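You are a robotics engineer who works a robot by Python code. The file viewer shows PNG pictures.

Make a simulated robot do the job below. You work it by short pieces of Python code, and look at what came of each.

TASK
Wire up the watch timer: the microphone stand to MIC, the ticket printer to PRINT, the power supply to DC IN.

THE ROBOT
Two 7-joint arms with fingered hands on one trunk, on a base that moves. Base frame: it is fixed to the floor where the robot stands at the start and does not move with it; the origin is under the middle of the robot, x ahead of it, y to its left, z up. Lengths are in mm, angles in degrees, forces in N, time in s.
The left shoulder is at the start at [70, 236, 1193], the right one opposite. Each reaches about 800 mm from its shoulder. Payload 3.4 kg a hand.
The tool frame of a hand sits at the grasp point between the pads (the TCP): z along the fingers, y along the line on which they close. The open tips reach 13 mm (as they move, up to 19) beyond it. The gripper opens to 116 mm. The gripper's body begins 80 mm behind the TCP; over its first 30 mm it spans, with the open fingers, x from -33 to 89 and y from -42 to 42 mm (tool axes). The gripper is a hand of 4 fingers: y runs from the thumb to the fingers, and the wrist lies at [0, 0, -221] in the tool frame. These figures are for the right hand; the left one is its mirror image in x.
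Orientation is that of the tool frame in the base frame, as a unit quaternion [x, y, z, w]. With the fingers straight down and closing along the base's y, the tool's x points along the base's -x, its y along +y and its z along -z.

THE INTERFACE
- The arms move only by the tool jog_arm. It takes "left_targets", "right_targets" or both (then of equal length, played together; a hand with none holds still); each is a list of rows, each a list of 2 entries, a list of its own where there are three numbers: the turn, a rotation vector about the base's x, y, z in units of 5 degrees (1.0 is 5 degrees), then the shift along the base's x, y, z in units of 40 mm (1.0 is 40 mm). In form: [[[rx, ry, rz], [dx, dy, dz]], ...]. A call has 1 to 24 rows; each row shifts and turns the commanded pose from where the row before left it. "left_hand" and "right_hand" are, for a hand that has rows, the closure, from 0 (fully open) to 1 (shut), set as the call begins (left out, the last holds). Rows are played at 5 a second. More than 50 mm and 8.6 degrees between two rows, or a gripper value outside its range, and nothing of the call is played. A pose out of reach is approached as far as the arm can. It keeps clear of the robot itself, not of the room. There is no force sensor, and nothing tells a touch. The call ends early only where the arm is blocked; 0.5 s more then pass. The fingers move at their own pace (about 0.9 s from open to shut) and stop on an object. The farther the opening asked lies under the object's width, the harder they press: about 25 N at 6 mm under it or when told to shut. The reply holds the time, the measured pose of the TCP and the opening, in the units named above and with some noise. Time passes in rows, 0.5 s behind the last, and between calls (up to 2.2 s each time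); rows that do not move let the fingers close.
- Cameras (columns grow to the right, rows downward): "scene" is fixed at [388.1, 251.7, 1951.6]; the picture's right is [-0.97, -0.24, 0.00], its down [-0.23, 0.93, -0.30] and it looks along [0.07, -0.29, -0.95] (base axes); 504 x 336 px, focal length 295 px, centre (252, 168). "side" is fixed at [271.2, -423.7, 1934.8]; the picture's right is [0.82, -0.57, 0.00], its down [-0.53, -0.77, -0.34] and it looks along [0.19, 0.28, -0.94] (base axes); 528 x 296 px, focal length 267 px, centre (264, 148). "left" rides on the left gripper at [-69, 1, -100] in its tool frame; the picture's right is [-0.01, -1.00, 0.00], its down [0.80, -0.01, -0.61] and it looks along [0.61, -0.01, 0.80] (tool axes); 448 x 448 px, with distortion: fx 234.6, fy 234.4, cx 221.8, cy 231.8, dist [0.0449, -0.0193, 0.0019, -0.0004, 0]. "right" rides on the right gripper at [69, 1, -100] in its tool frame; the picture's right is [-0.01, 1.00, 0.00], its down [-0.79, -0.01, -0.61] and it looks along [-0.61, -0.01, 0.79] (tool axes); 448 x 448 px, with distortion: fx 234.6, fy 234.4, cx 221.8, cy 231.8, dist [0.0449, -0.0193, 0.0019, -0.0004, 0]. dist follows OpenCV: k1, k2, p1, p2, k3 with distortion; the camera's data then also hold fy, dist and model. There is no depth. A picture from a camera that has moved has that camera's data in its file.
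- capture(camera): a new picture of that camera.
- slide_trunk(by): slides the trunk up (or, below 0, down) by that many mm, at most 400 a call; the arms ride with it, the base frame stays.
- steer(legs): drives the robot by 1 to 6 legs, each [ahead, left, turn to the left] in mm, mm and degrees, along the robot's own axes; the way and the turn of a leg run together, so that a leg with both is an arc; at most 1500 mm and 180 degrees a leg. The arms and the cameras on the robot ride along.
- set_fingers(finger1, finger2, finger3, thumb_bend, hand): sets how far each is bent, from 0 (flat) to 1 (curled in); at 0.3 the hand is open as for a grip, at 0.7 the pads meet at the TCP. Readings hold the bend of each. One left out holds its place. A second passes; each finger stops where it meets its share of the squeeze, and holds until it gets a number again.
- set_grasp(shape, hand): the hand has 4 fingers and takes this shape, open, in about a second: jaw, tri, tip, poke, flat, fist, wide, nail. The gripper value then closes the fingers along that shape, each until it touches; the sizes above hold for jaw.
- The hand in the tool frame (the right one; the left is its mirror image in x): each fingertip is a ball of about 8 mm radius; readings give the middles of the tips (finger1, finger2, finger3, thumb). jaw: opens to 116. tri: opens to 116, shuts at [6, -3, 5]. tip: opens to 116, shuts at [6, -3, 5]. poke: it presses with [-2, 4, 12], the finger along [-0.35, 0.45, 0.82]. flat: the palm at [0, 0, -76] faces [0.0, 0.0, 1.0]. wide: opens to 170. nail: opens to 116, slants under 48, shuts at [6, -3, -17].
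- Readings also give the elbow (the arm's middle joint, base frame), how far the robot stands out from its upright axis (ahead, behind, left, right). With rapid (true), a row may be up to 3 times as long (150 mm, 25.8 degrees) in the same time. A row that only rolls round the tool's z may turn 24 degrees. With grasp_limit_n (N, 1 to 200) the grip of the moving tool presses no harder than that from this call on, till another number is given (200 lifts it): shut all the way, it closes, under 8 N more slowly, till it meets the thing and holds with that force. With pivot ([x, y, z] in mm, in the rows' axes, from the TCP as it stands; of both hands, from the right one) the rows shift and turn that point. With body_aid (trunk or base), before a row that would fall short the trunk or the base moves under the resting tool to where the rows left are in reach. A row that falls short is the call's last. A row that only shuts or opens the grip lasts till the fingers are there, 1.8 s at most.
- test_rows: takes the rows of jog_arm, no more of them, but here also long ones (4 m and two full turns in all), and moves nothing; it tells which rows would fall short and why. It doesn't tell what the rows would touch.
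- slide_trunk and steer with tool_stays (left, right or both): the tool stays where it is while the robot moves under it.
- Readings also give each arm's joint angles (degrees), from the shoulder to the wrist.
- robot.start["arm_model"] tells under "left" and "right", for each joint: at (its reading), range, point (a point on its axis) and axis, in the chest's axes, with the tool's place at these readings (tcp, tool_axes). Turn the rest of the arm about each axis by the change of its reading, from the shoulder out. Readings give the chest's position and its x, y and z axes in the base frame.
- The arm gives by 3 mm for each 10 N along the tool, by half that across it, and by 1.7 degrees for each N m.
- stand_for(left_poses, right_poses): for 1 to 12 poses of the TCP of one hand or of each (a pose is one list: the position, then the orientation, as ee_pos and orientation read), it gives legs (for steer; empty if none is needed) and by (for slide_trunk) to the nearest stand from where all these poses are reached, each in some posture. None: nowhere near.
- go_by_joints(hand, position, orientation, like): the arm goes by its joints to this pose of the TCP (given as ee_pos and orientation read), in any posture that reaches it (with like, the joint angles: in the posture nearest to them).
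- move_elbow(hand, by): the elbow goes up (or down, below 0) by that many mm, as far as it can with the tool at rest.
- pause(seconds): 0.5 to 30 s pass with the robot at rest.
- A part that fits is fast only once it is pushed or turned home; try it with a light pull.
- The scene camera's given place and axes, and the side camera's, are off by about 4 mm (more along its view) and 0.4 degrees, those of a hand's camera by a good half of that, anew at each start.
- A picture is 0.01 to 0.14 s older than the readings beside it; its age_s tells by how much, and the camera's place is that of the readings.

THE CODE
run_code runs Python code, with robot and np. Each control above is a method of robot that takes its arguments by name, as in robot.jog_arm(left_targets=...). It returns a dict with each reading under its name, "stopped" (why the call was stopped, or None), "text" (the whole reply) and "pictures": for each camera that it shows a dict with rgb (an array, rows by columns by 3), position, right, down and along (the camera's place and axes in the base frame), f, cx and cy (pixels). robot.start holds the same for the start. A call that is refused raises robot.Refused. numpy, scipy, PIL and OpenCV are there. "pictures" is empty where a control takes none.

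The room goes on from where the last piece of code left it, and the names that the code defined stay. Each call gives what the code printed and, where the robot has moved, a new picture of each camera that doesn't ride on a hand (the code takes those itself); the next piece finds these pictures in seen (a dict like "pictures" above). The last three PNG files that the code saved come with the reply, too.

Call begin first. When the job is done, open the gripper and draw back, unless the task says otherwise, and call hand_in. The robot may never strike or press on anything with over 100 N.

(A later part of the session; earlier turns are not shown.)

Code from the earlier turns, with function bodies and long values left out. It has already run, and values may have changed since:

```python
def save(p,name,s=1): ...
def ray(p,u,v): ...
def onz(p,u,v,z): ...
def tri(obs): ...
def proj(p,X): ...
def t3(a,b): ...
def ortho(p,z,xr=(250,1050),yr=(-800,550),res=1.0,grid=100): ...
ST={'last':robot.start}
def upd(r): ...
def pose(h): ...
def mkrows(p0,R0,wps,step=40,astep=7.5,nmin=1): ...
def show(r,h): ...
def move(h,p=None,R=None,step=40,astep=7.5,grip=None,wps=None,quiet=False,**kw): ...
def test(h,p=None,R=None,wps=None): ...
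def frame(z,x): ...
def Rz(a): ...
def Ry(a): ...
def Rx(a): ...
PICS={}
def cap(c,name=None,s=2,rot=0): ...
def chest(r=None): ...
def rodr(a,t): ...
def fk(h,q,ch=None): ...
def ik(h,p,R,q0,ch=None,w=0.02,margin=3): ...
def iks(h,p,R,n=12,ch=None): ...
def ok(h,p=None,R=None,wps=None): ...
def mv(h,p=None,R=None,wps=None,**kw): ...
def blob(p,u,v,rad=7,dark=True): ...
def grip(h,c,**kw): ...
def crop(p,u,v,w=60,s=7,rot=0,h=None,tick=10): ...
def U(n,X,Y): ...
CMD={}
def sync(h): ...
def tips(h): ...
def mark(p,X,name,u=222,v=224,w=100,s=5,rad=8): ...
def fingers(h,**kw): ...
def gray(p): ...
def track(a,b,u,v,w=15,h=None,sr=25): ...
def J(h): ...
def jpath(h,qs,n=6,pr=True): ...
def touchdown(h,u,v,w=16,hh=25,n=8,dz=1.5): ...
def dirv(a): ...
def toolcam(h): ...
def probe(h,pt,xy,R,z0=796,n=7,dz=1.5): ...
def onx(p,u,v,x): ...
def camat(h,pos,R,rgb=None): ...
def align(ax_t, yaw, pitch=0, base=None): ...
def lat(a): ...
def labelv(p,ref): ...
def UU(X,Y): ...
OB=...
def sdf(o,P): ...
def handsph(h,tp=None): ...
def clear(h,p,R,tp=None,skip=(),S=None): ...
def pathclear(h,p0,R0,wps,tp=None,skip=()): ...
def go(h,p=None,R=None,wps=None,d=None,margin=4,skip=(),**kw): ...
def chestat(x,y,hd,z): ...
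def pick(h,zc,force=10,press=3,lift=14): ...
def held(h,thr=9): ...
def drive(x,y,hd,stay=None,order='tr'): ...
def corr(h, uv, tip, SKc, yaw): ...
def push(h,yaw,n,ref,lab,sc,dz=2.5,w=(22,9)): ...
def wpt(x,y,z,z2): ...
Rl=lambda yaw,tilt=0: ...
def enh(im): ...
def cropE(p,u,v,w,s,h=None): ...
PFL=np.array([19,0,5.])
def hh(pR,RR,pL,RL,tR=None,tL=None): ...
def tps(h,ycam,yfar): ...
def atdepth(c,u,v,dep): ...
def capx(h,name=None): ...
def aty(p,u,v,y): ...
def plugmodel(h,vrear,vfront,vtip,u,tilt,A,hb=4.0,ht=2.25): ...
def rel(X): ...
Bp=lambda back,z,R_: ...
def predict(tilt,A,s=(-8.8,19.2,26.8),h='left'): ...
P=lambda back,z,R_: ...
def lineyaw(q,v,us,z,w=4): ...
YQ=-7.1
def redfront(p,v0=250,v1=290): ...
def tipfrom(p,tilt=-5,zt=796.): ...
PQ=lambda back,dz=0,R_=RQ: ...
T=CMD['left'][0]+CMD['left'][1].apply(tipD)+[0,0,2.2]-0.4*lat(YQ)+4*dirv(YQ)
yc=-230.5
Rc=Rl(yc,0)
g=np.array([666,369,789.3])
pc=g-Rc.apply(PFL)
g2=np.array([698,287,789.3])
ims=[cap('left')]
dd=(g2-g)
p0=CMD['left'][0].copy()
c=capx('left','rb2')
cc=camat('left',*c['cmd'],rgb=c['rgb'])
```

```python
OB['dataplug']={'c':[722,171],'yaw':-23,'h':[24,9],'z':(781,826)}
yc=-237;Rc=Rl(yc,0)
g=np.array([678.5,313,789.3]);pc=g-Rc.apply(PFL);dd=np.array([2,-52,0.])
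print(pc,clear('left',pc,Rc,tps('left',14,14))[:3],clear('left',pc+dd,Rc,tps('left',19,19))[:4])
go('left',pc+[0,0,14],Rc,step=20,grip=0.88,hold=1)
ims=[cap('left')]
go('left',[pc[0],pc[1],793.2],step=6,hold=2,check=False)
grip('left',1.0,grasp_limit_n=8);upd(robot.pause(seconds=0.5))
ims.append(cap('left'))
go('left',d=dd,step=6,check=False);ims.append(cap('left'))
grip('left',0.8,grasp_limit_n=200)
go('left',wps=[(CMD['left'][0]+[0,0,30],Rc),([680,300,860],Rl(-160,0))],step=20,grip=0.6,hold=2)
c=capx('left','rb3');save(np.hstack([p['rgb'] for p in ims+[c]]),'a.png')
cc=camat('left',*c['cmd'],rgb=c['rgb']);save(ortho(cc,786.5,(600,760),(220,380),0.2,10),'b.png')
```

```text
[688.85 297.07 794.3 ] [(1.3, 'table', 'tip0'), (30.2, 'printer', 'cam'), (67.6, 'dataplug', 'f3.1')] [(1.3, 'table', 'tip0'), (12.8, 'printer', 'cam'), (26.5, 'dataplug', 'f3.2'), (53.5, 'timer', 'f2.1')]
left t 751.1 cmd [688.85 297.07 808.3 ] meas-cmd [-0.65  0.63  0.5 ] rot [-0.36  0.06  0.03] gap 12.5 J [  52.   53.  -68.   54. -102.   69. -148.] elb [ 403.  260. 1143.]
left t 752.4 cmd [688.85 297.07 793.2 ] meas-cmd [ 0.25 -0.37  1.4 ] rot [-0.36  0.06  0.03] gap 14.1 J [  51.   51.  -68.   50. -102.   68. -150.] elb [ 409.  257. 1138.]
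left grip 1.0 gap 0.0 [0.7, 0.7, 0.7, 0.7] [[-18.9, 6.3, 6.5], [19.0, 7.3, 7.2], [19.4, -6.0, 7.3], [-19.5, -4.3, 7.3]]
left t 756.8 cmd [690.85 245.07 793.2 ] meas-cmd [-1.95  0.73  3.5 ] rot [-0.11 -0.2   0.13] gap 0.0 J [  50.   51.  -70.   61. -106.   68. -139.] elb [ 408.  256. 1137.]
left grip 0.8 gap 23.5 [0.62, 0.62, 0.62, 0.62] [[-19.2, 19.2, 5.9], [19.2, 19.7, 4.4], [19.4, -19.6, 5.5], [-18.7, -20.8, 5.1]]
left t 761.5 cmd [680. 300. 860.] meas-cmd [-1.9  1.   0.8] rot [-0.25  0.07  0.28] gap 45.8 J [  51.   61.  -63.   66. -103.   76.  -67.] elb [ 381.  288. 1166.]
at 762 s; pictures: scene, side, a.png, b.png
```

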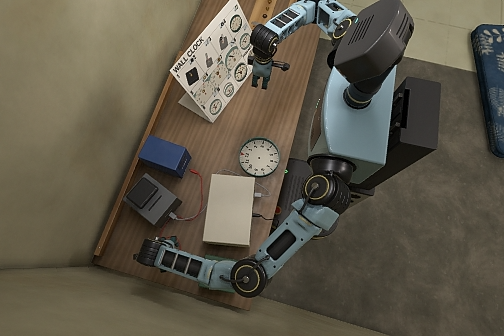

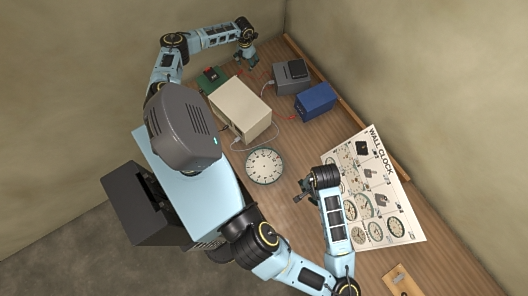

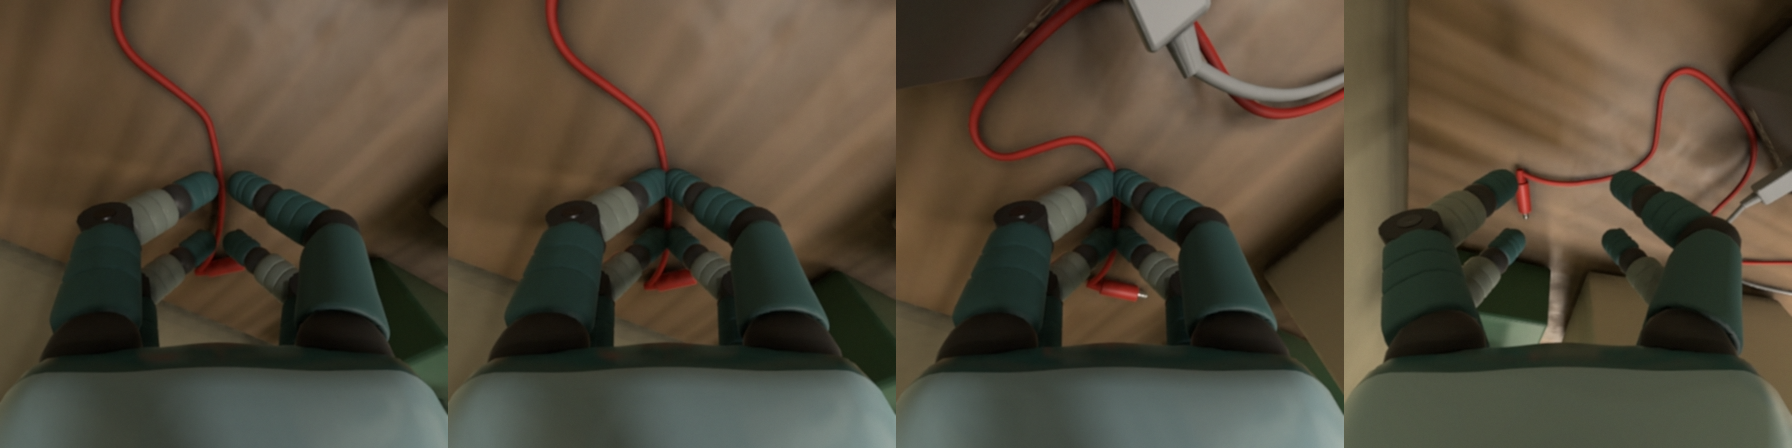

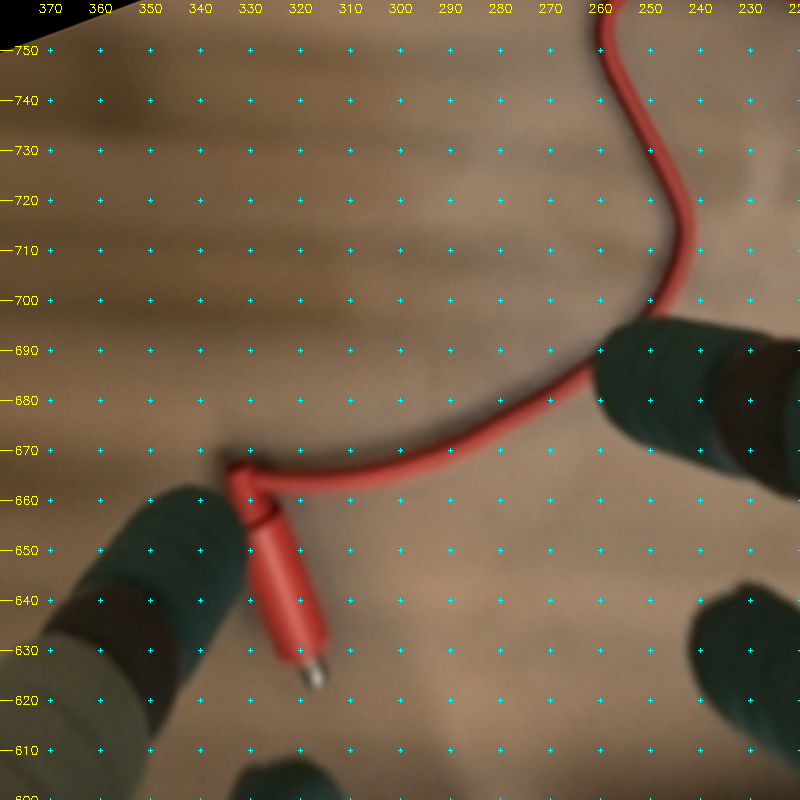

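```python
r=upd(robot.set_grasp(shape='nail',hand='left'));grip('left',0.83)
yb=-161;RB_=Rl(yb,-2);PN=np.array([19,0,-17.8])
gB=np.array([656.5,328.3,789.5])+11.5*dirv(yb);pB=gB-RB_.apply(PN);print(pB,clear('left',pB,RB_)[:3])
go('left',pB+[0,0,18],RB_,step=20,hold=1)
c0=capx('left')
go('left',pB+[0,0,5],RB_,step=6,hold=2,check=False)
c1=capx('left')
save(np.hstack([cropE(c,220,245,50,8,h=55) for c in(c0,c1)]),'a.png')
```

```text
left grip 0.83 gap 19.7 [0.68, 0.69, 0.69, 0.48] [[-19.4, 17.2, -17.6], [19.7, 17.7, -18.1], [19.0, -17.6, -16.8], [-19.6, -18.7, -17.0]]
[664.17 330.94 772.37] [(0.5, 'table', 'tip2'), (9.7, 'leftwall', 'f0.1'), (60.0, 'stand', 'f1.1')]
left t 766.3 cmd [664.17 330.94 790.37] meas-cmd [-2.97  0.06 -0.47] rot [-0.22 -0.01  0.11] gap 19.6 J [  45.   57.  -64.   55. -102.   64.  -76.] elb [ 381.  274. 1139.]
left t 767.5 cmd [664.17 330.94 777.37] meas-cmd [-1.87  0.26  0.23] rot [-0.22 -0.01  0.22] gap 19.6 J [  44.   55.  -64.   52. -102.   63.  -77.] elb [ 385.  270. 1136.]
at 768 s; pictures: scene, side, a.png
```

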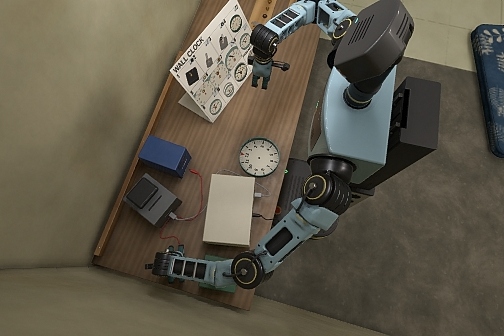

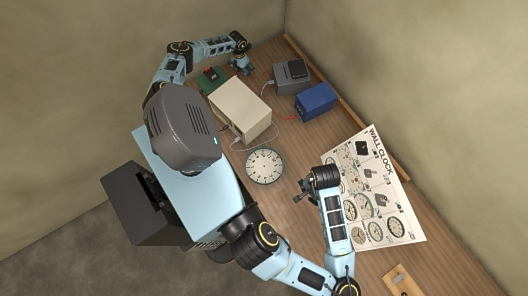

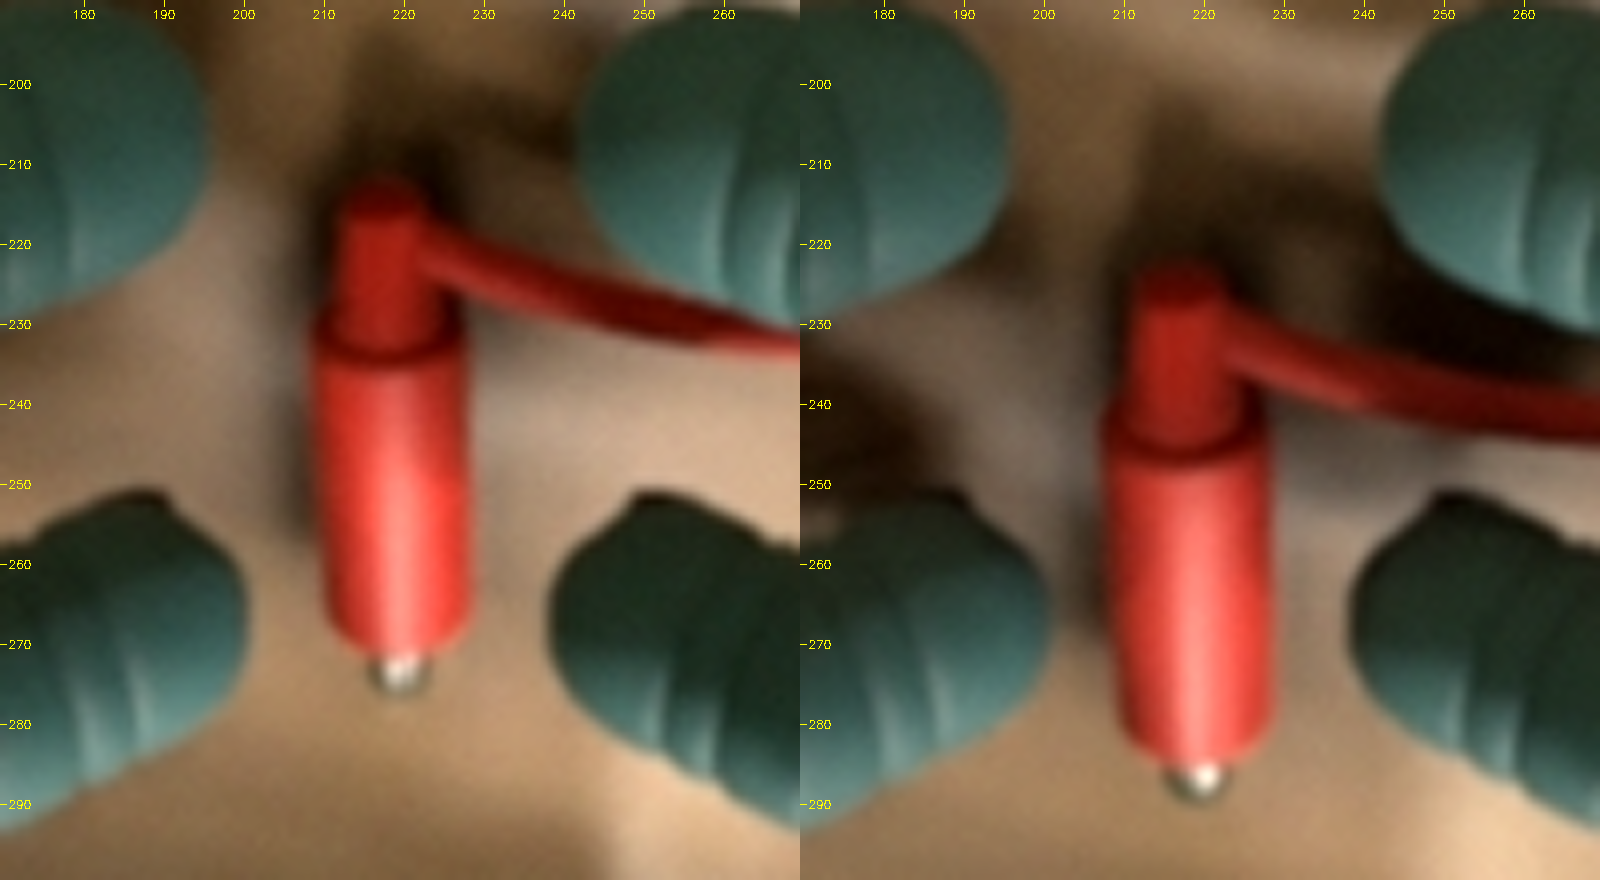

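```python
SQ2=T+5.7*dirv(YQ)-[0,0,3.0];print(SQ2)
go('left',[680,300,860],Rl(-160,0),step=25)
r=upd(robot.set_grasp(shape='jaw',hand='left'))
ya=-11;RA=Rl(ya,-4)
gA=np.array([698.7,-26.3,789.3])+9.5*dirv(ya);pA=gA-RA.apply(PFL)+[0.5,-1.2,0];print(pA,clear('left',pA,RA,tps('left',16,16))[:3])
go('left',wps=[([680,200,930],Rl(-100,0)),([680,20,930],Rl(-20,0)),(pA+[0,0,60],RA)],step=35,astep=8.4,grip=0.84,margin=1)
go('left',pA+[0,0,8],RA,step=12,hold=2,margin=1)
c=capx('left');save(cropE(c,220,235,45,9,h=55),'b.png');print(redfront(c,245))
```

```text
[745.39 -38.93 817.32]
left t 768.9 cmd [680. 300. 860.] meas-cmd [-1.8  0.5 -0.2] rot [0.23 0.04 0.39] gap 19.6 J [  51.   61.  -63.   67. -104.   76.  -66.] elb [ 380.  290. 1163.]
[690.26 -25.76 795.61] [(1.3, 'table', 'tip1'), (4.7, 'psu', 'lamp'), (6.9, 'timer', 'cam')]
left t 774.7 cmd [690.26 -25.76 855.61] meas-cmd [-0.66 -0.94  1.19] rot [0.09 0.02 0.32] gap 17.1 J [  51.   26.  -62.   76. -124.   92.  121.] elb [ 461.  156. 1102.]
left t 776.7 cmd [690.26 -25.76 803.61] meas-cmd [-0.66 -0.64  1.29] rot [0.11 0.25 0.2 ] gap 17.1 J [  48.   22.  -64.   68. -126.   85.  118.] elb [ 459.  141. 1087.]
(np.float64(221.6691376554449), np.float64(258.796905274109))
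at 777 s; pictures: scene, side, b.png
```

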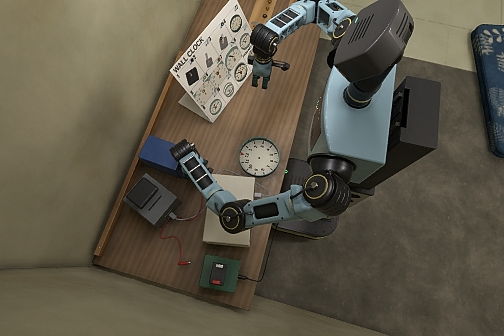

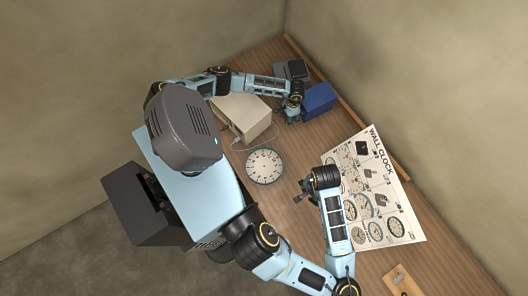

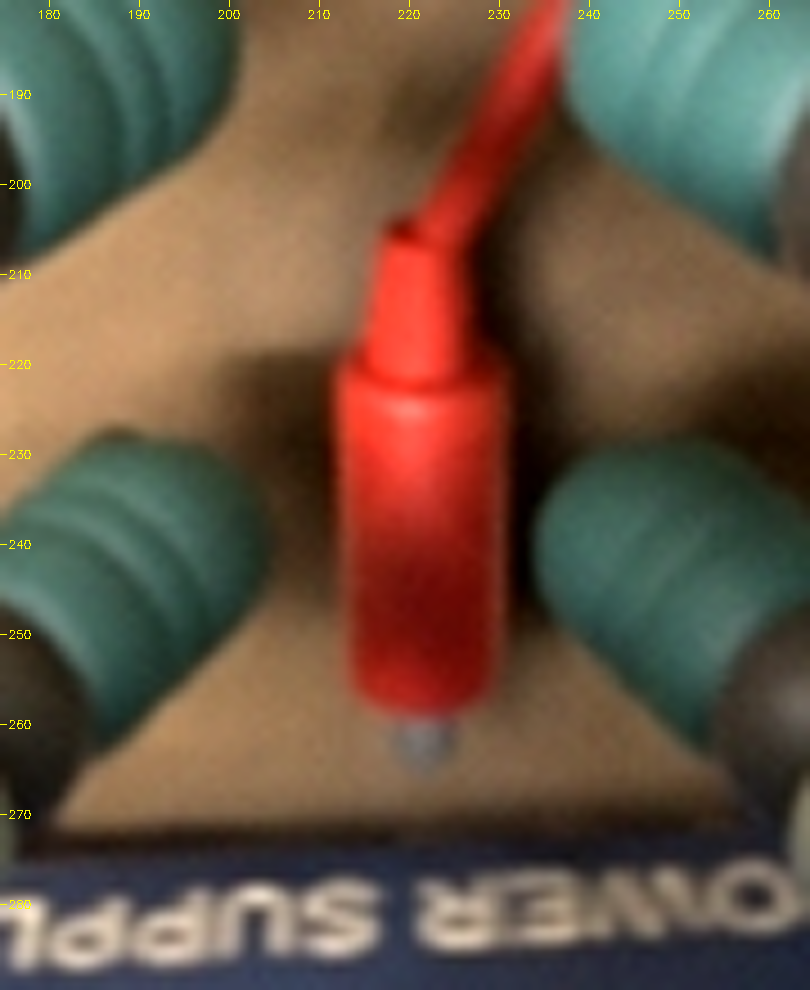

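```python
def redrear(p,v=226):
    a=p['rgb'].astype(float);m=np.clip((a[...,0]-1.7*a[...,1])/(0.3*a[...,0]+10),0,1)[v-2:v+2,203:236]
    return (m*np.arange(203,236)).sum()/m.sum()
def sock(p):
    l,sc=track(PICS['dq2'],p,220,307,32,8,sr=25);return np.array([220.2+0.95*l[0],284.7+0.94*l[1]]),sc
def tippx(p):
    u,v=redfront(p);ur=redrear(p);return np.array([u+(u-ur)*0.3,v+5.3]),np.degrees(np.arctan((u-ur-0.2)*0.64/25))
print('old',tippx(PICS['dq2']))
B=CMD['left'][0]+RA.apply(PFL)+1.6*lat(ya);ya=-8.5;RA=Rl(ya,-4);pA=B-RA.apply(PFL)
go('left',np.r_[pA[:2],793.5],RA,step=5,hold=2,check=False,margin=1)
grip('left',0.885);p0=cap('left')
grip('left',1.0,grasp_limit_n=4);r=upd(robot.pause(seconds=0.5));print(r['left_fingertips'],pose('left')[0])
p1=cap('left');tipD,uvf=tipfrom(p1,-4,796.4);tp_,sk=tippx(p1);print(tipD,uvf,tp_,sk)
tipD[1]-=0.2*np.sign(sk)
RQ2=Rl(YQ-np.clip(0.7*sk,-5,5),-3.5)
Tq=SQ2+[0,0,1.2]-7*dirv(YQ)
go('left',wps=[(CMD['left'][0]+[0,0,12]-1.5*dirv(YQ),RA),(Tq-RQ2.apply(tipD),RQ2)],step=10,astep=6,hold=1,check=False,margin=1,quiet=True)
ims=[p1];dist=7;s0=cap('scene')
for adv in(3.5,2.0,3.5):
    p=cap('left');ims.append(p);tp_,sk=tippx(p);sp,sc=sock(p)
    dz=(sp[1]-1.05*dist-tp_[1])/1.01;dl=(sp[0]-tp_[0])/1.45
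    print('dist',dist,'tip',tp_,'skew %.1f'%sk,'socket',sp,'%.2f'%sc,'dz %.1f dl %.1f'%(dz,dl))
    if abs(dz)>4 or abs(dl)>4:break
    go('left',d=adv*dirv(YQ)+[0,0,dz*0.9]+dl*0.9*lat(YQ),step=5,hold=1,check=False,margin=1,quiet=True);dist-=adv
p=cap('left');ims.append(p);print('dist',dist,tippx(p),sock(p),'defl %.1f'%((pose('left')[0]-CMD['left'][0])@dirv(YQ)),ST['last']['left_fingertips'])
save(np.hstack([cropE(p,220,260,20,9,h=48) for p in ims]),'a.png')
```

```text
old (array([220.98, 274.16]), np.float64(3.0164626837421156))
left t 778.4 cmd [690.43 -24.99 793.5 ] meas-cmd [-1.53 -0.51  1.  ] rot [0.19 0.24 0.23] gap 18.2 J [  48.   22.  -64.   66. -126.   84.  120.] elb [ 458.  140. 1085.]
left grip 0.885 gap 13.1 [0.65, 0.66, 0.65, 0.65] [[-19.2, 15.1, 5.1], [18.9, 13.8, 4.7], [18.4, -13.8, 4.2], [-19.2, -14.5, 4.0]]
left grip 1.0 gap 0.1 [0.71, 0.68, 0.67, 0.7] [[-19.9, 5.9, 6.4], [19.0, 11.4, 6.1], [19.0, -11.9, 4.5], [-19.6, -6.6, 4.6]]
[[-19.9, 5.9, 6.4], [19.0, 11.4, 6.1], [19.0, -11.9, 4.5], [-19.6, -6.6, 4.6]] [690.1 -24.5 795.2]
[48.32 -1.1   6.55] (np.float64(221.12128634589868), np.float64(269.0560711124642)) [221.46 274.36] 1.3511917053186902
dist 7 tip [220.14 274.44] skew 0.8 socket [221.31 280.95] 0.99 dz -0.8 dl 0.8
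dist 3.5 tip [220.24 274.39] skew 0.9 socket [221.19 279.11] 0.98 dz 1.0 dl 0.7
dist 1.5 tip [220.16 274.45] skew 0.9 socket [219.57 275.07] 0.95 dz -0.9 dl -0.4
code159:4: RuntimeWarning: invalid value encountered in scalar divide
  uc=(sub[k-9:k-3]*np.arange(200,242)).sum()/sub[k-9:k-3].sum()
Traceback (most recent call last):
  File "code171", line 25, in <module>
    p=cap('left');ims.append(p);print('dist',dist,tippx(p),sock(p),'defl %.1f'%((pose('left')[0]-CMD['left'][0])@dirv(YQ)),ST['last']['left_fingertips'])
                                                  ~~~~~^^^
  File "code171", line 7, in tippx
    u,v=redfront(p);ur=redrear(p);return np.array([u+(u-ur)*0.3,v+5.3]),np.degrees(np.arctan((u-ur-0.2)*0.64/25))
        ~~~~~~~~^^^
  File "code159", line 5, in redfront
    col=m[v0+k-4:v0+k+5,int(round(uc))-2:int(round(uc))+3].mean(1);vf=v0+k-4.5+(col/col[:2].mean()).clip(0,1).sum()
                            ~~~~~^^^^
ValueError: cannot convert float NaN to integer
at 785 s; pictures: scene, side
```

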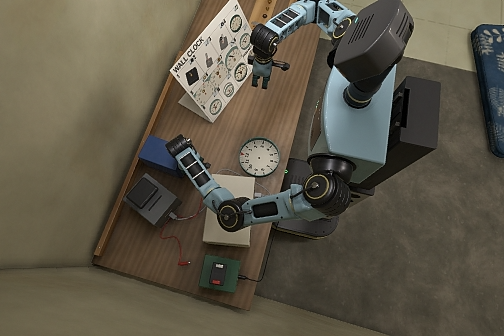

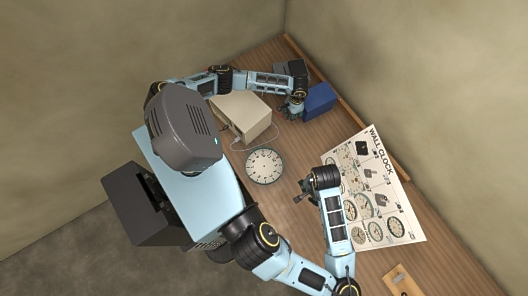

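```python
print(ST['last']['left_fingertips'],pose('left')[0]-CMD['left'][0])
ims.append(cap('left'))
save(np.hstack([cropE(p,220,250,22,8,h=58) for p in ims[1:]]),'b.png')
```

```text
[[-19.4, 5.6, 4.7], [19.3, 6.9, 3.0], [19.0, -6.8, 2.9], [-19.3, -4.9, 5.1]] [-1.36  1.13  0.96]
at 785 s; pictures: b.png
```

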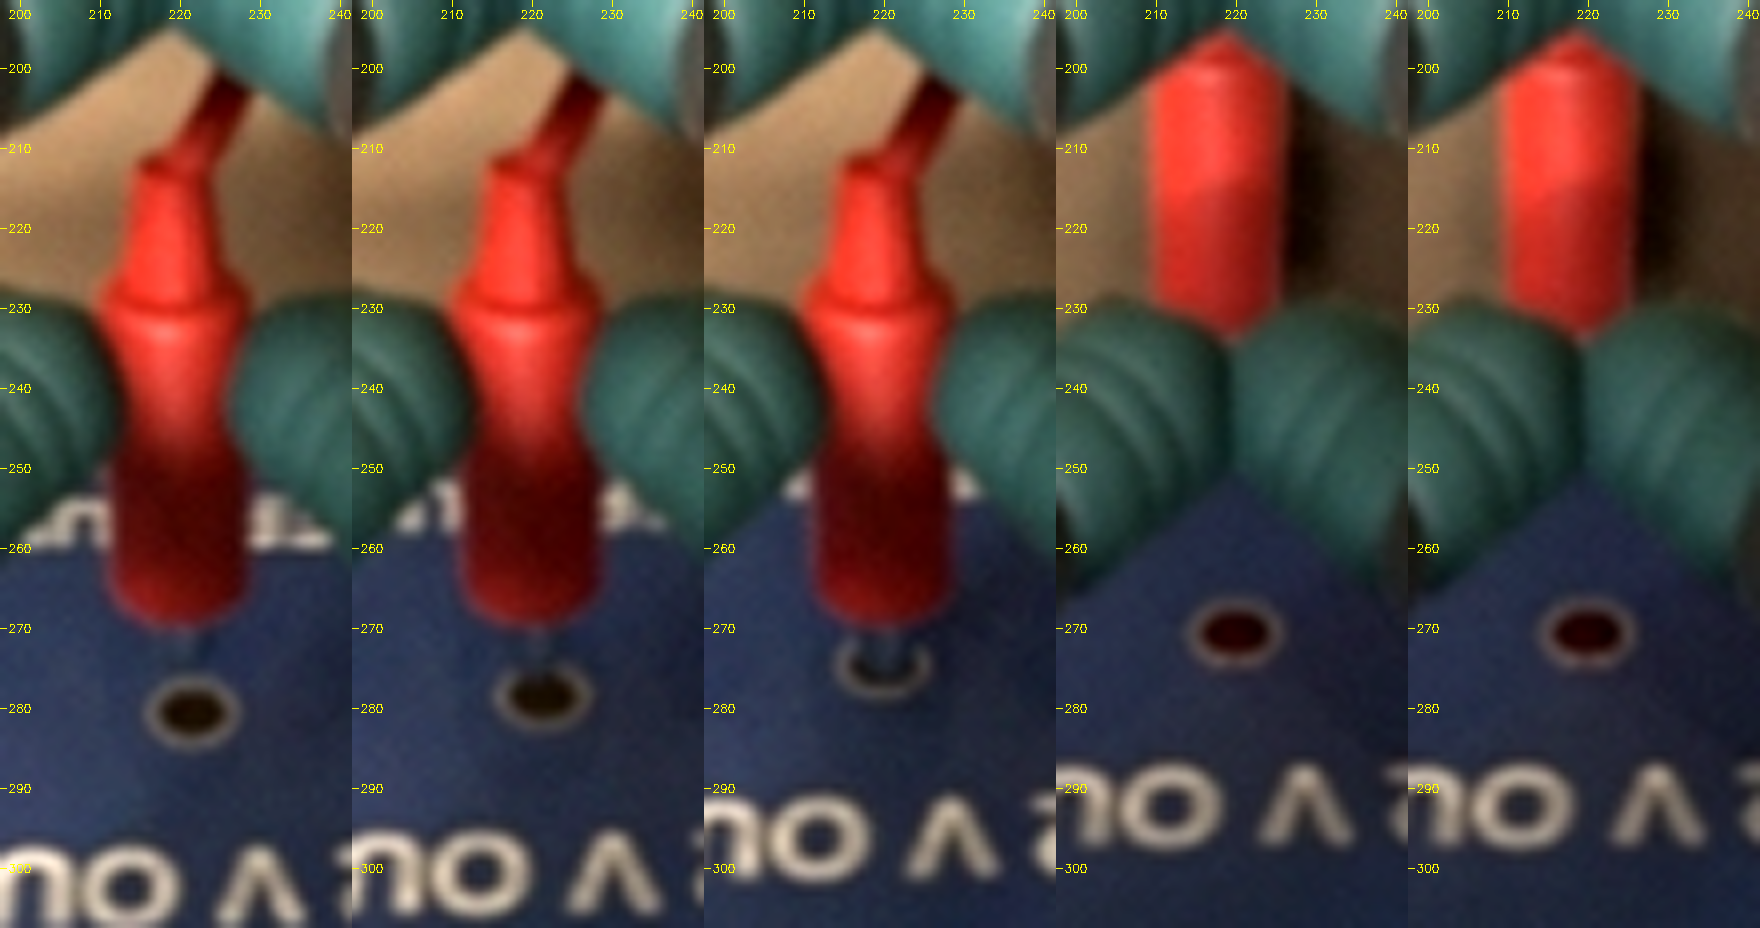

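```python
go('left',wps=[(CMD['left'][0]-8*dirv(YQ)+[0,0,3],None),([688,-31,850],Rl(-10,-4))],step=15,hold=2,check=False,margin=1)
grip('left',0.8,grasp_limit_n=200)
c=capx('left','ra3');cc=camat('left',*c['cmd'],rgb=c['rgb'])
save(ortho(cc,786.5,(670,770),(-80,20),0.125,10),'a.png')
```

```text
left t 786.5 cmd [688. -31. 850.] meas-cmd [1.3 0.8 1.5] rot [-0.09  0.26  0.13] gap 0.1 J [  51.   25.  -63.   75. -124.   92.  122.] elb [ 463.  152. 1098.]
left grip 0.8 gap 22.0 [0.62, 0.62, 0.62, 0.62] [[-19.0, 19.4, 5.1], [19.0, 19.1, 5.1], [19.1, -18.9, 4.7], [-18.4, -19.0, 5.0]]
at 788 s; pictures: scene, side, a.png
```

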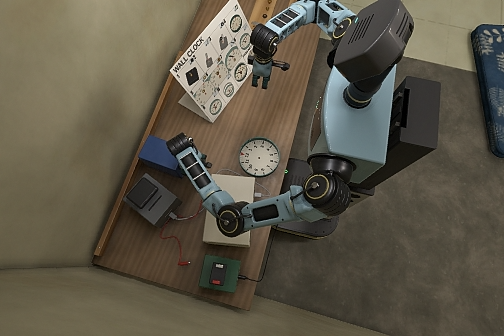

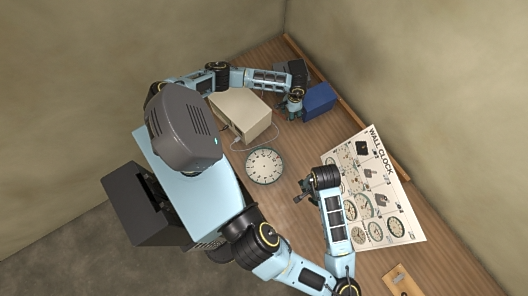

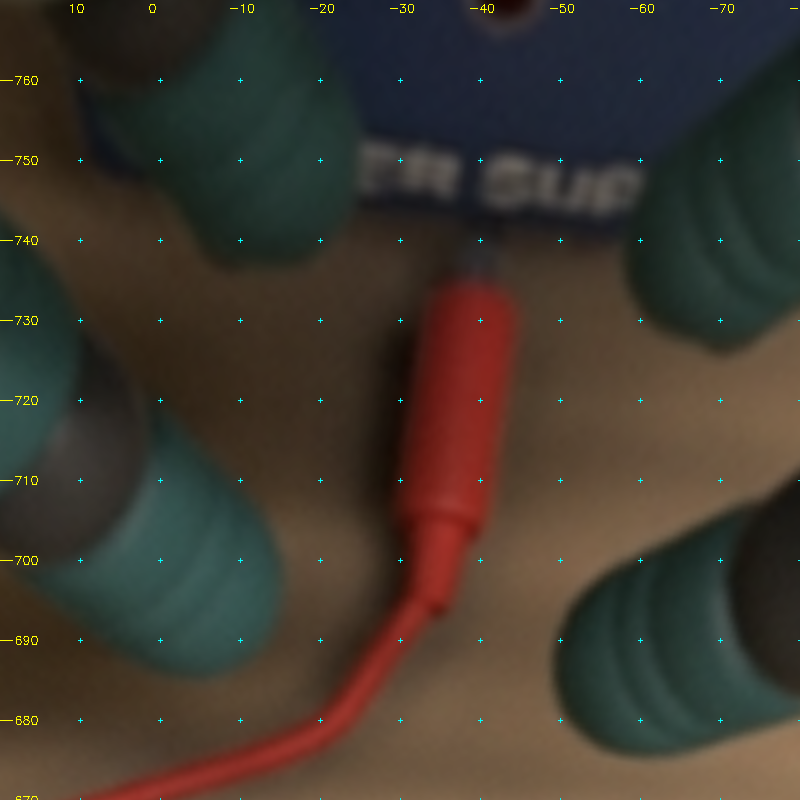

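```python
_hs=handsph
def handsph(h,tp=None):
    S,N=_hs(h,tp);S=S.copy();S[-1,2:]=[-125,12];return S,N
ya=-7;RA=Rl(ya,-5.5)
gA=np.array([704,-35,789.3])+9.5*dirv(-8.5);pA=gA-RA.apply(PFL);print(pA,clear('left',pA,RA,tps('left',16,16))[:3])
go('left',pA+[0,0,8],RA,step=12,hold=2,grip=0.85,margin=1)
c=capx('left');u,v=redfront(c,245);ur=redrear(c,222);print(u,v,ur)
sh=((u+ur)/2-219.3)/1.5;pA=pA+sh*lat(ya)
go('left',np.r_[pA[:2],794.0],RA,step=5,hold=2,check=False,margin=1)
grip('left',0.885);p0=cap('left')
grip('left',1.0,grasp_limit_n=4);r=upd(robot.pause(seconds=0.5));print(r['left_fingertips'],pose('left')[0])
p1=cap('left');print(tippx(p1))
go('left',d=[0,0,6]-3*dirv(ya),step=4,check=False,margin=1);p2=cap('left');print(tippx(p2))
ims=[p0,p1,p2]
for F in(7,12,20):
    grip('left',1.0,grasp_limit_n=F);upd(robot.pause(seconds=1));p=cap('left');ims.append(p)
    if not held('left',8.5):break
    print(F,tippx(p))
save(np.hstack([cropE(p,220,245,18,8,h=45) for p in ims]),'b.png')
```

```text
[695.1  -34.16 796.1 ] [(1.3, 'table', 'tip1'), (4.9, 'psu', 'palm'), (21.3, 'timer', 'cam')]
left t 788.8 cmd [695.1  -34.16 804.1 ] meas-cmd [-0.6  -0.04  0.6 ] rot [ 0.13  0.12 -0.01] gap 16.8 J [  50.   19.  -64.   63. -125.   86.  120.] elb [ 464.  128. 1091.]
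220.46896348612643 260.7770869711135 221.2881657474221
left t 789.9 cmd [695.23 -33.11 794.  ] meas-cmd [ 0.07 -0.89  1.9 ] rot [ 0.12  0.01 -0.01] gap 17.4 J [  50.   19.  -65.   61. -125.   84.  120.] elb [ 464.  122. 1088.]
left grip 0.885 gap 12.1 [0.67, 0.66, 0.66, 0.66] [[-19.1, 13.1, 3.3], [19.7, 13.4, 4.3], [18.7, -14.0, 4.1], [-18.9, -14.4, 3.7]]
left grip 1.0 gap 0.0 [0.7, 0.68, 0.68, 0.7] [[-18.8, 7.0, 5.4], [18.6, 11.2, 4.9], [19.1, -12.1, 5.0], [-18.7, -5.0, 4.8]]
[[-18.9, 7.0, 6.1], [18.6, 11.2, 4.9], [19.1, -12.1, 5.0], [-18.7, -5.0, 4.8]] [694.6 -34.7 796.7]
(array([221.61, 274.34]), np.float64(1.2886436968315924))
left t 793.6 cmd [692.25 -32.75 800.  ] meas-cmd [-0.05  1.65 -0.6 ] rot [ 0.13  0.12 -0.01] gap 0.0 J [  49.   20.  -64.   63. -125.   86.  121.] elb [ 462.  125. 1086.]
(array([221.99, 273.68]), np.float64(2.4667550456176683))
left grip 1.0 gap 0.0 [0.7, 0.68, 0.68, 0.7] [[-19.5, 7.1, 4.8], [18.8, 9.8, 4.1], [18.8, -11.0, 5.3], [-19.2, -3.2, 4.7]]
7 (array([221.96, 273.65]), np.float64(2.1207289096196265))
left grip 1.0 gap 0.0 [0.7, 0.69, 0.68, 0.7] [[-19.7, 5.4, 5.4], [18.8, 9.8, 4.1], [18.8, -11.0, 5.3], [-19.2, -3.2, 4.7]]
at 797 s; pictures: scene, side, b.png
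```

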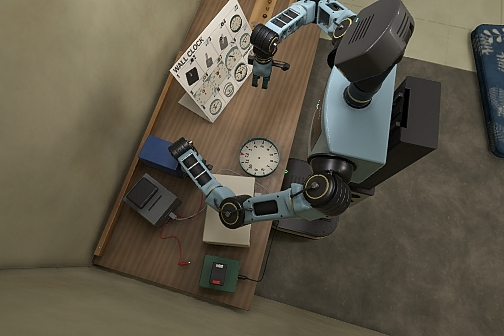

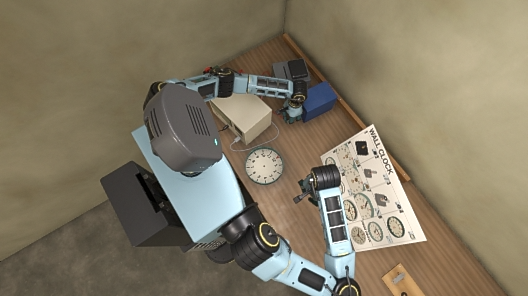

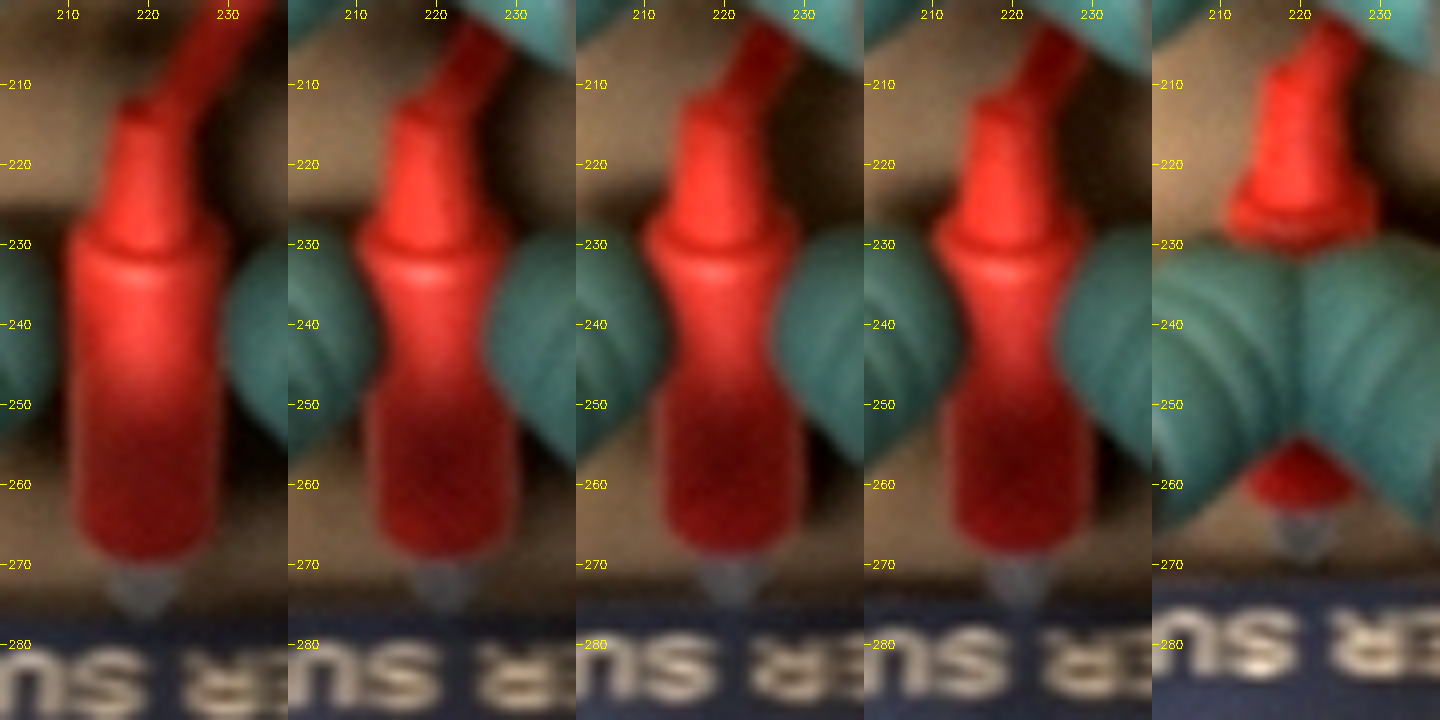

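```python
grip('left',0.8,grasp_limit_n=200)
go('left',d=[-4,0,40],step=15,margin=1,hold=1)
cA=capx('left','ra4')
RR=lambda yaw,tilt,roll:Rz(yaw)*Rx(roll)*Rl(0,tilt)
print(RR(0,0,25).apply([0,0,-221]))
E0=np.array([742.5,-37.6,894])-49*lat(YQ);print(E0)
RE=RR(YQ,3,22)
pe=lambda up,along=12,l=0,R_=RE:E0+along*dirv(YQ)+l*lat(YQ)+R_.apply([0,0,-5.5-up])-R_.apply(PFL)
print(pe(0),clear('left',pe(0),RE,tps('left',6,12))[:3])
go('left',wps=[([690,-40,915],Rl(YQ,0)),(pe(45),RE)],step=25,hold=2,margin=2)
e1=capx('left','e1')
go('left',pe(8),RE,step=12,hold=2,margin=2,grip=0.86)
e2=capx('left','e2')
save(np.hstack([e1['rgb'],e2['rgb']]),'a.png',2)
cc=camat('left',*cA['cmd'],rgb=cA['rgb']);save(ortho(cc,786.5,(670,770),(-80,20),0.125,10),'b.png')
```

```text
left grip 0.8 gap 22.8 [0.62, 0.62, 0.62, 0.62] [[-18.4, 18.8, 5.1], [19.1, 18.9, 4.7], [19.5, -20.1, 4.2], [-18.5, -20.5, 5.2]]
left t 799.4 cmd [688.25 -32.75 840.  ] meas-cmd [-0.45 -0.95  0.6 ] rot [ 0.12  0.01 -0.01] gap 22.9 J [  51.   23.  -63.   72. -124.   91.  124.] elb [ 462.  148. 1095.]
[  0.   -93.4  200.29]
[736.44 -86.22 894.  ]
[728.54 -88.82 902.8 ] [(1.6, 'psu', 'tip2'), (28.6, 'card', 'wristj'), (106.6, 'table', 'tip1')]
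left t 801.7 cmd [ 724.12 -105.24  944.47] meas-cmd [-2.22 -0.36  0.23] rot [0.36 0.15 0.6 ] gap 22.9 J [  68.    4.  -76.   64. -133.  106.  137.] elb [ 509.   50. 1157.]
left t 803.1 cmd [727.75 -91.74 910.21] meas-cmd [ 0.45 -0.86  0.69] rot [0.25 0.09 0.35] gap 15.9 J [  65.    5.  -77.   61. -134.  101.  136.] elb [ 508.   53. 1150.]
at 803 s; pictures: scene, side, a.png, b.png
```

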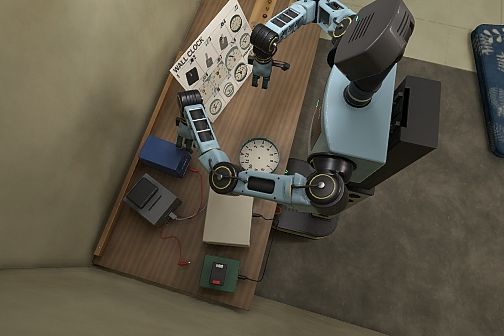

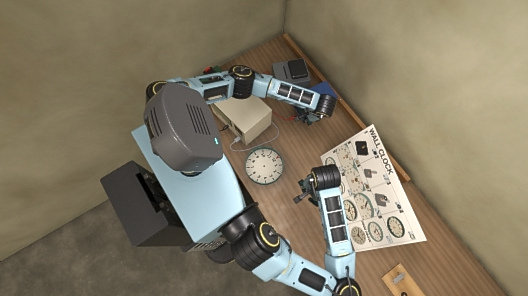

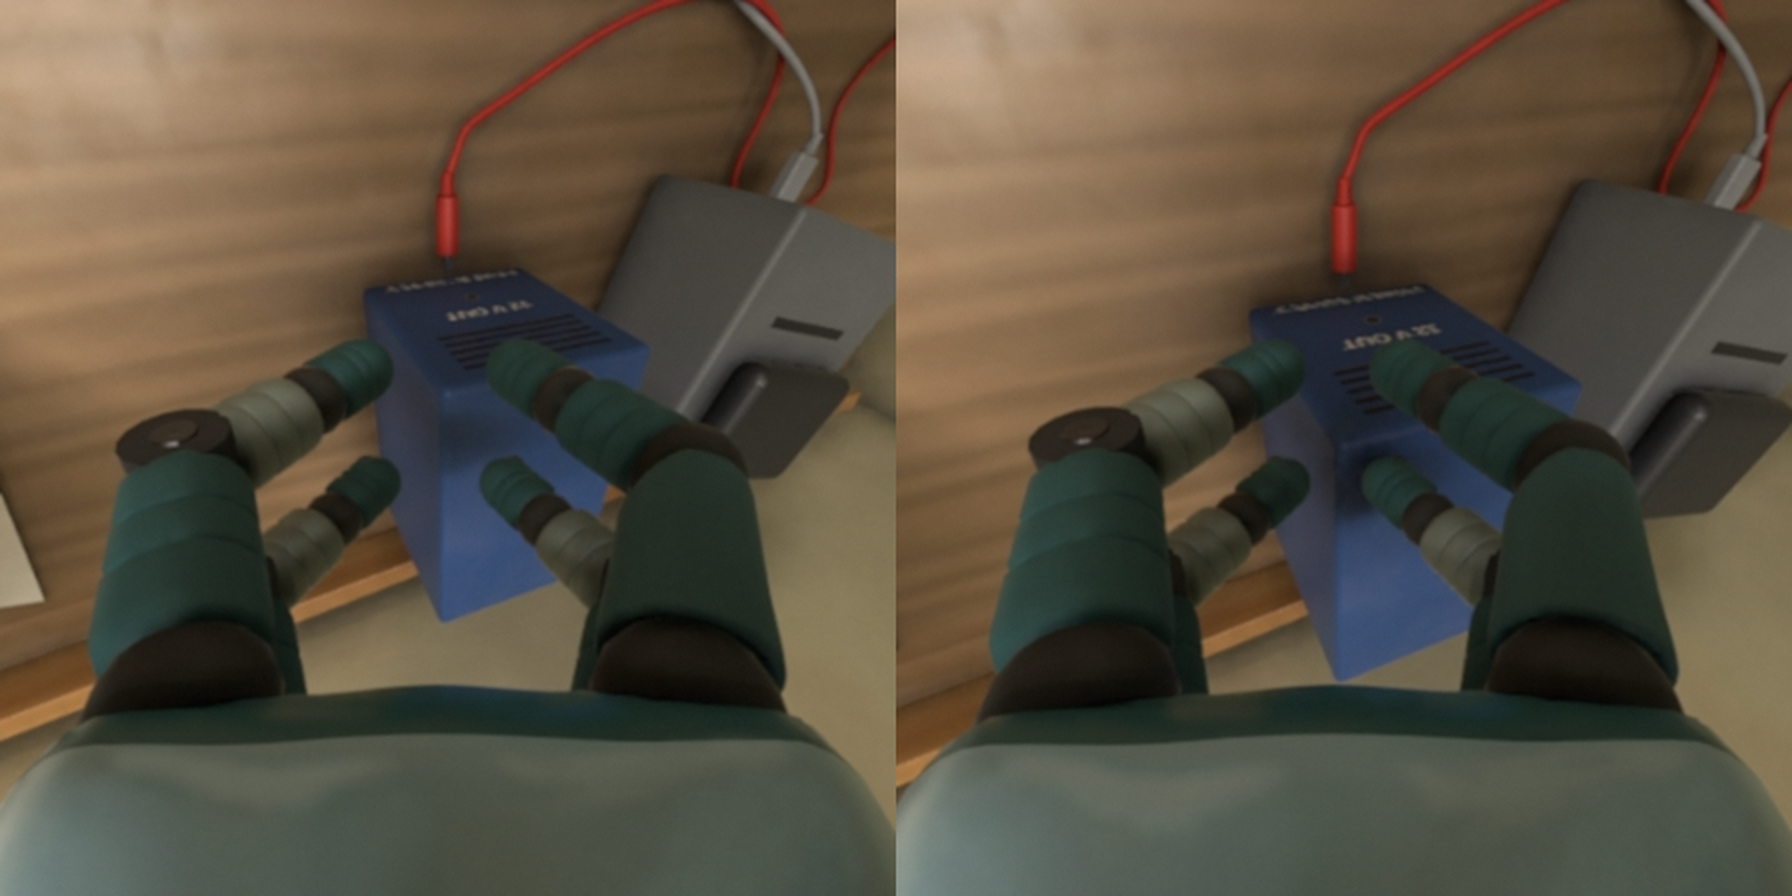

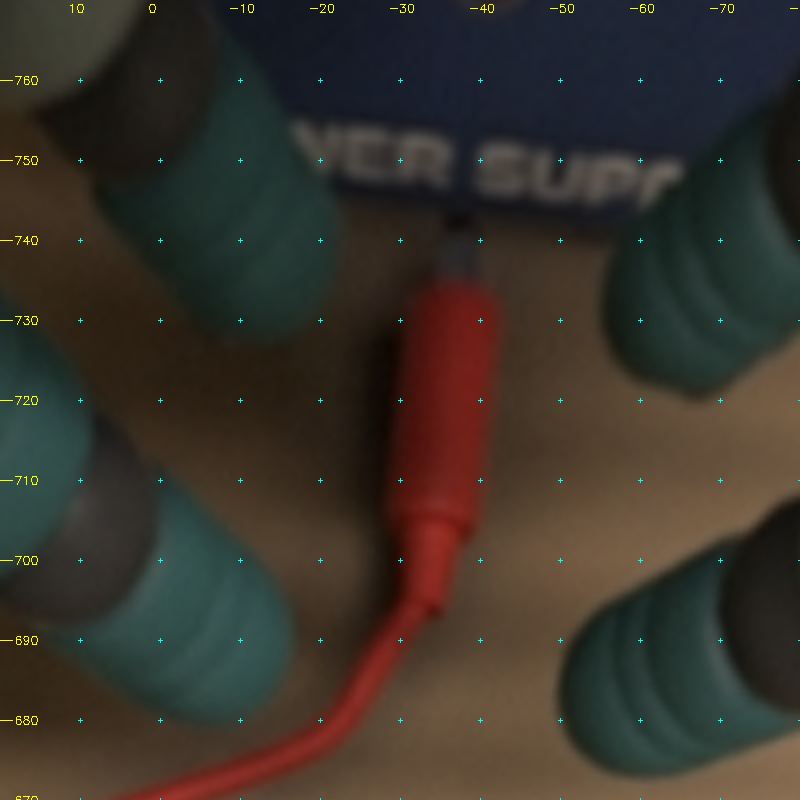

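```python
save(np.hstack([cropE(e1,222,200,22,10),cropE(e2,222,226,22,10),cropE(e1,222,305,22,10),cropE(e2,222,333,22,10)]),'a.png')
ec=[camat('left',*e['cmd']) for e in(e1,e2)]
Rinv=RE.inv()
for uv in(((222,195),(222.5,222.5)),((221.5,310.5),(221.5,340))):
    X,e=tri([(ec[0],*uv[0]),(ec[1],*uv[1])]);print(X,e,Rinv.apply(X-pe(0)))
grip('left',1.0,grasp_limit_n=4)
for up in(5,3,1.5,0,-1.5):
    go('left',pe(up),RE,step=3,hold=2,check=False,skip=('psu',),quiet=True);p=cap('left')
    print(up,'defl along z %.1f'%Rinv.apply(pose('left')[0]-CMD['left'][0])[2],track(e2,p,250,180,14,8,sr=14)[0],np.array(ST['last']['left_fingertips'])[1:3,1:].ravel())
go('left',pe(15),RE,step=8,check=False,skip=('psu',))
```

```text
[745.51 -84.53 891.55] [0.14 0.14] [15.62 -1.68 13.65]
[ 911.65 -103.89  889.95] [0.02 0.02] [182.54  -2.31  24.38]
left grip 1.0 gap 0.0 [0.7, 0.71, 0.71, 0.7] [[-19.3, 6.8, 4.7], [18.9, 6.4, 5.3], [18.6, -4.6, 4.7], [-19.5, -5.1, 5.0]]
5 defl along z -2.4 [-14.     8.48] [ 6.4  5.3 -4.6  4.7]
3 defl along z -4.2 [-14.     8.95] [ 6.4  5.3 -5.   3.5]
1.5 defl along z -5.6 [-14.     9.17] [ 6.4  5.3 -5.   3.5]
0 defl along z -6.8 [-14.     9.22] [ 6.4  5.3 -5.   3.5]
-1.5 defl along z -8.1 [-14.     9.11] [ 6.4  5.3 -6.6  3.6]
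left t 809.3 cmd [727.07 -94.29 916.69] meas-cmd [-0.67 -0.01  0.31] rot [0.25 0.16 0.59] gap 0.0 J [  66.    5.  -77.   61. -134.  102.  136.] elb [ 507.   55. 1151.]
at 809 s; pictures: scene, side, a.png
```

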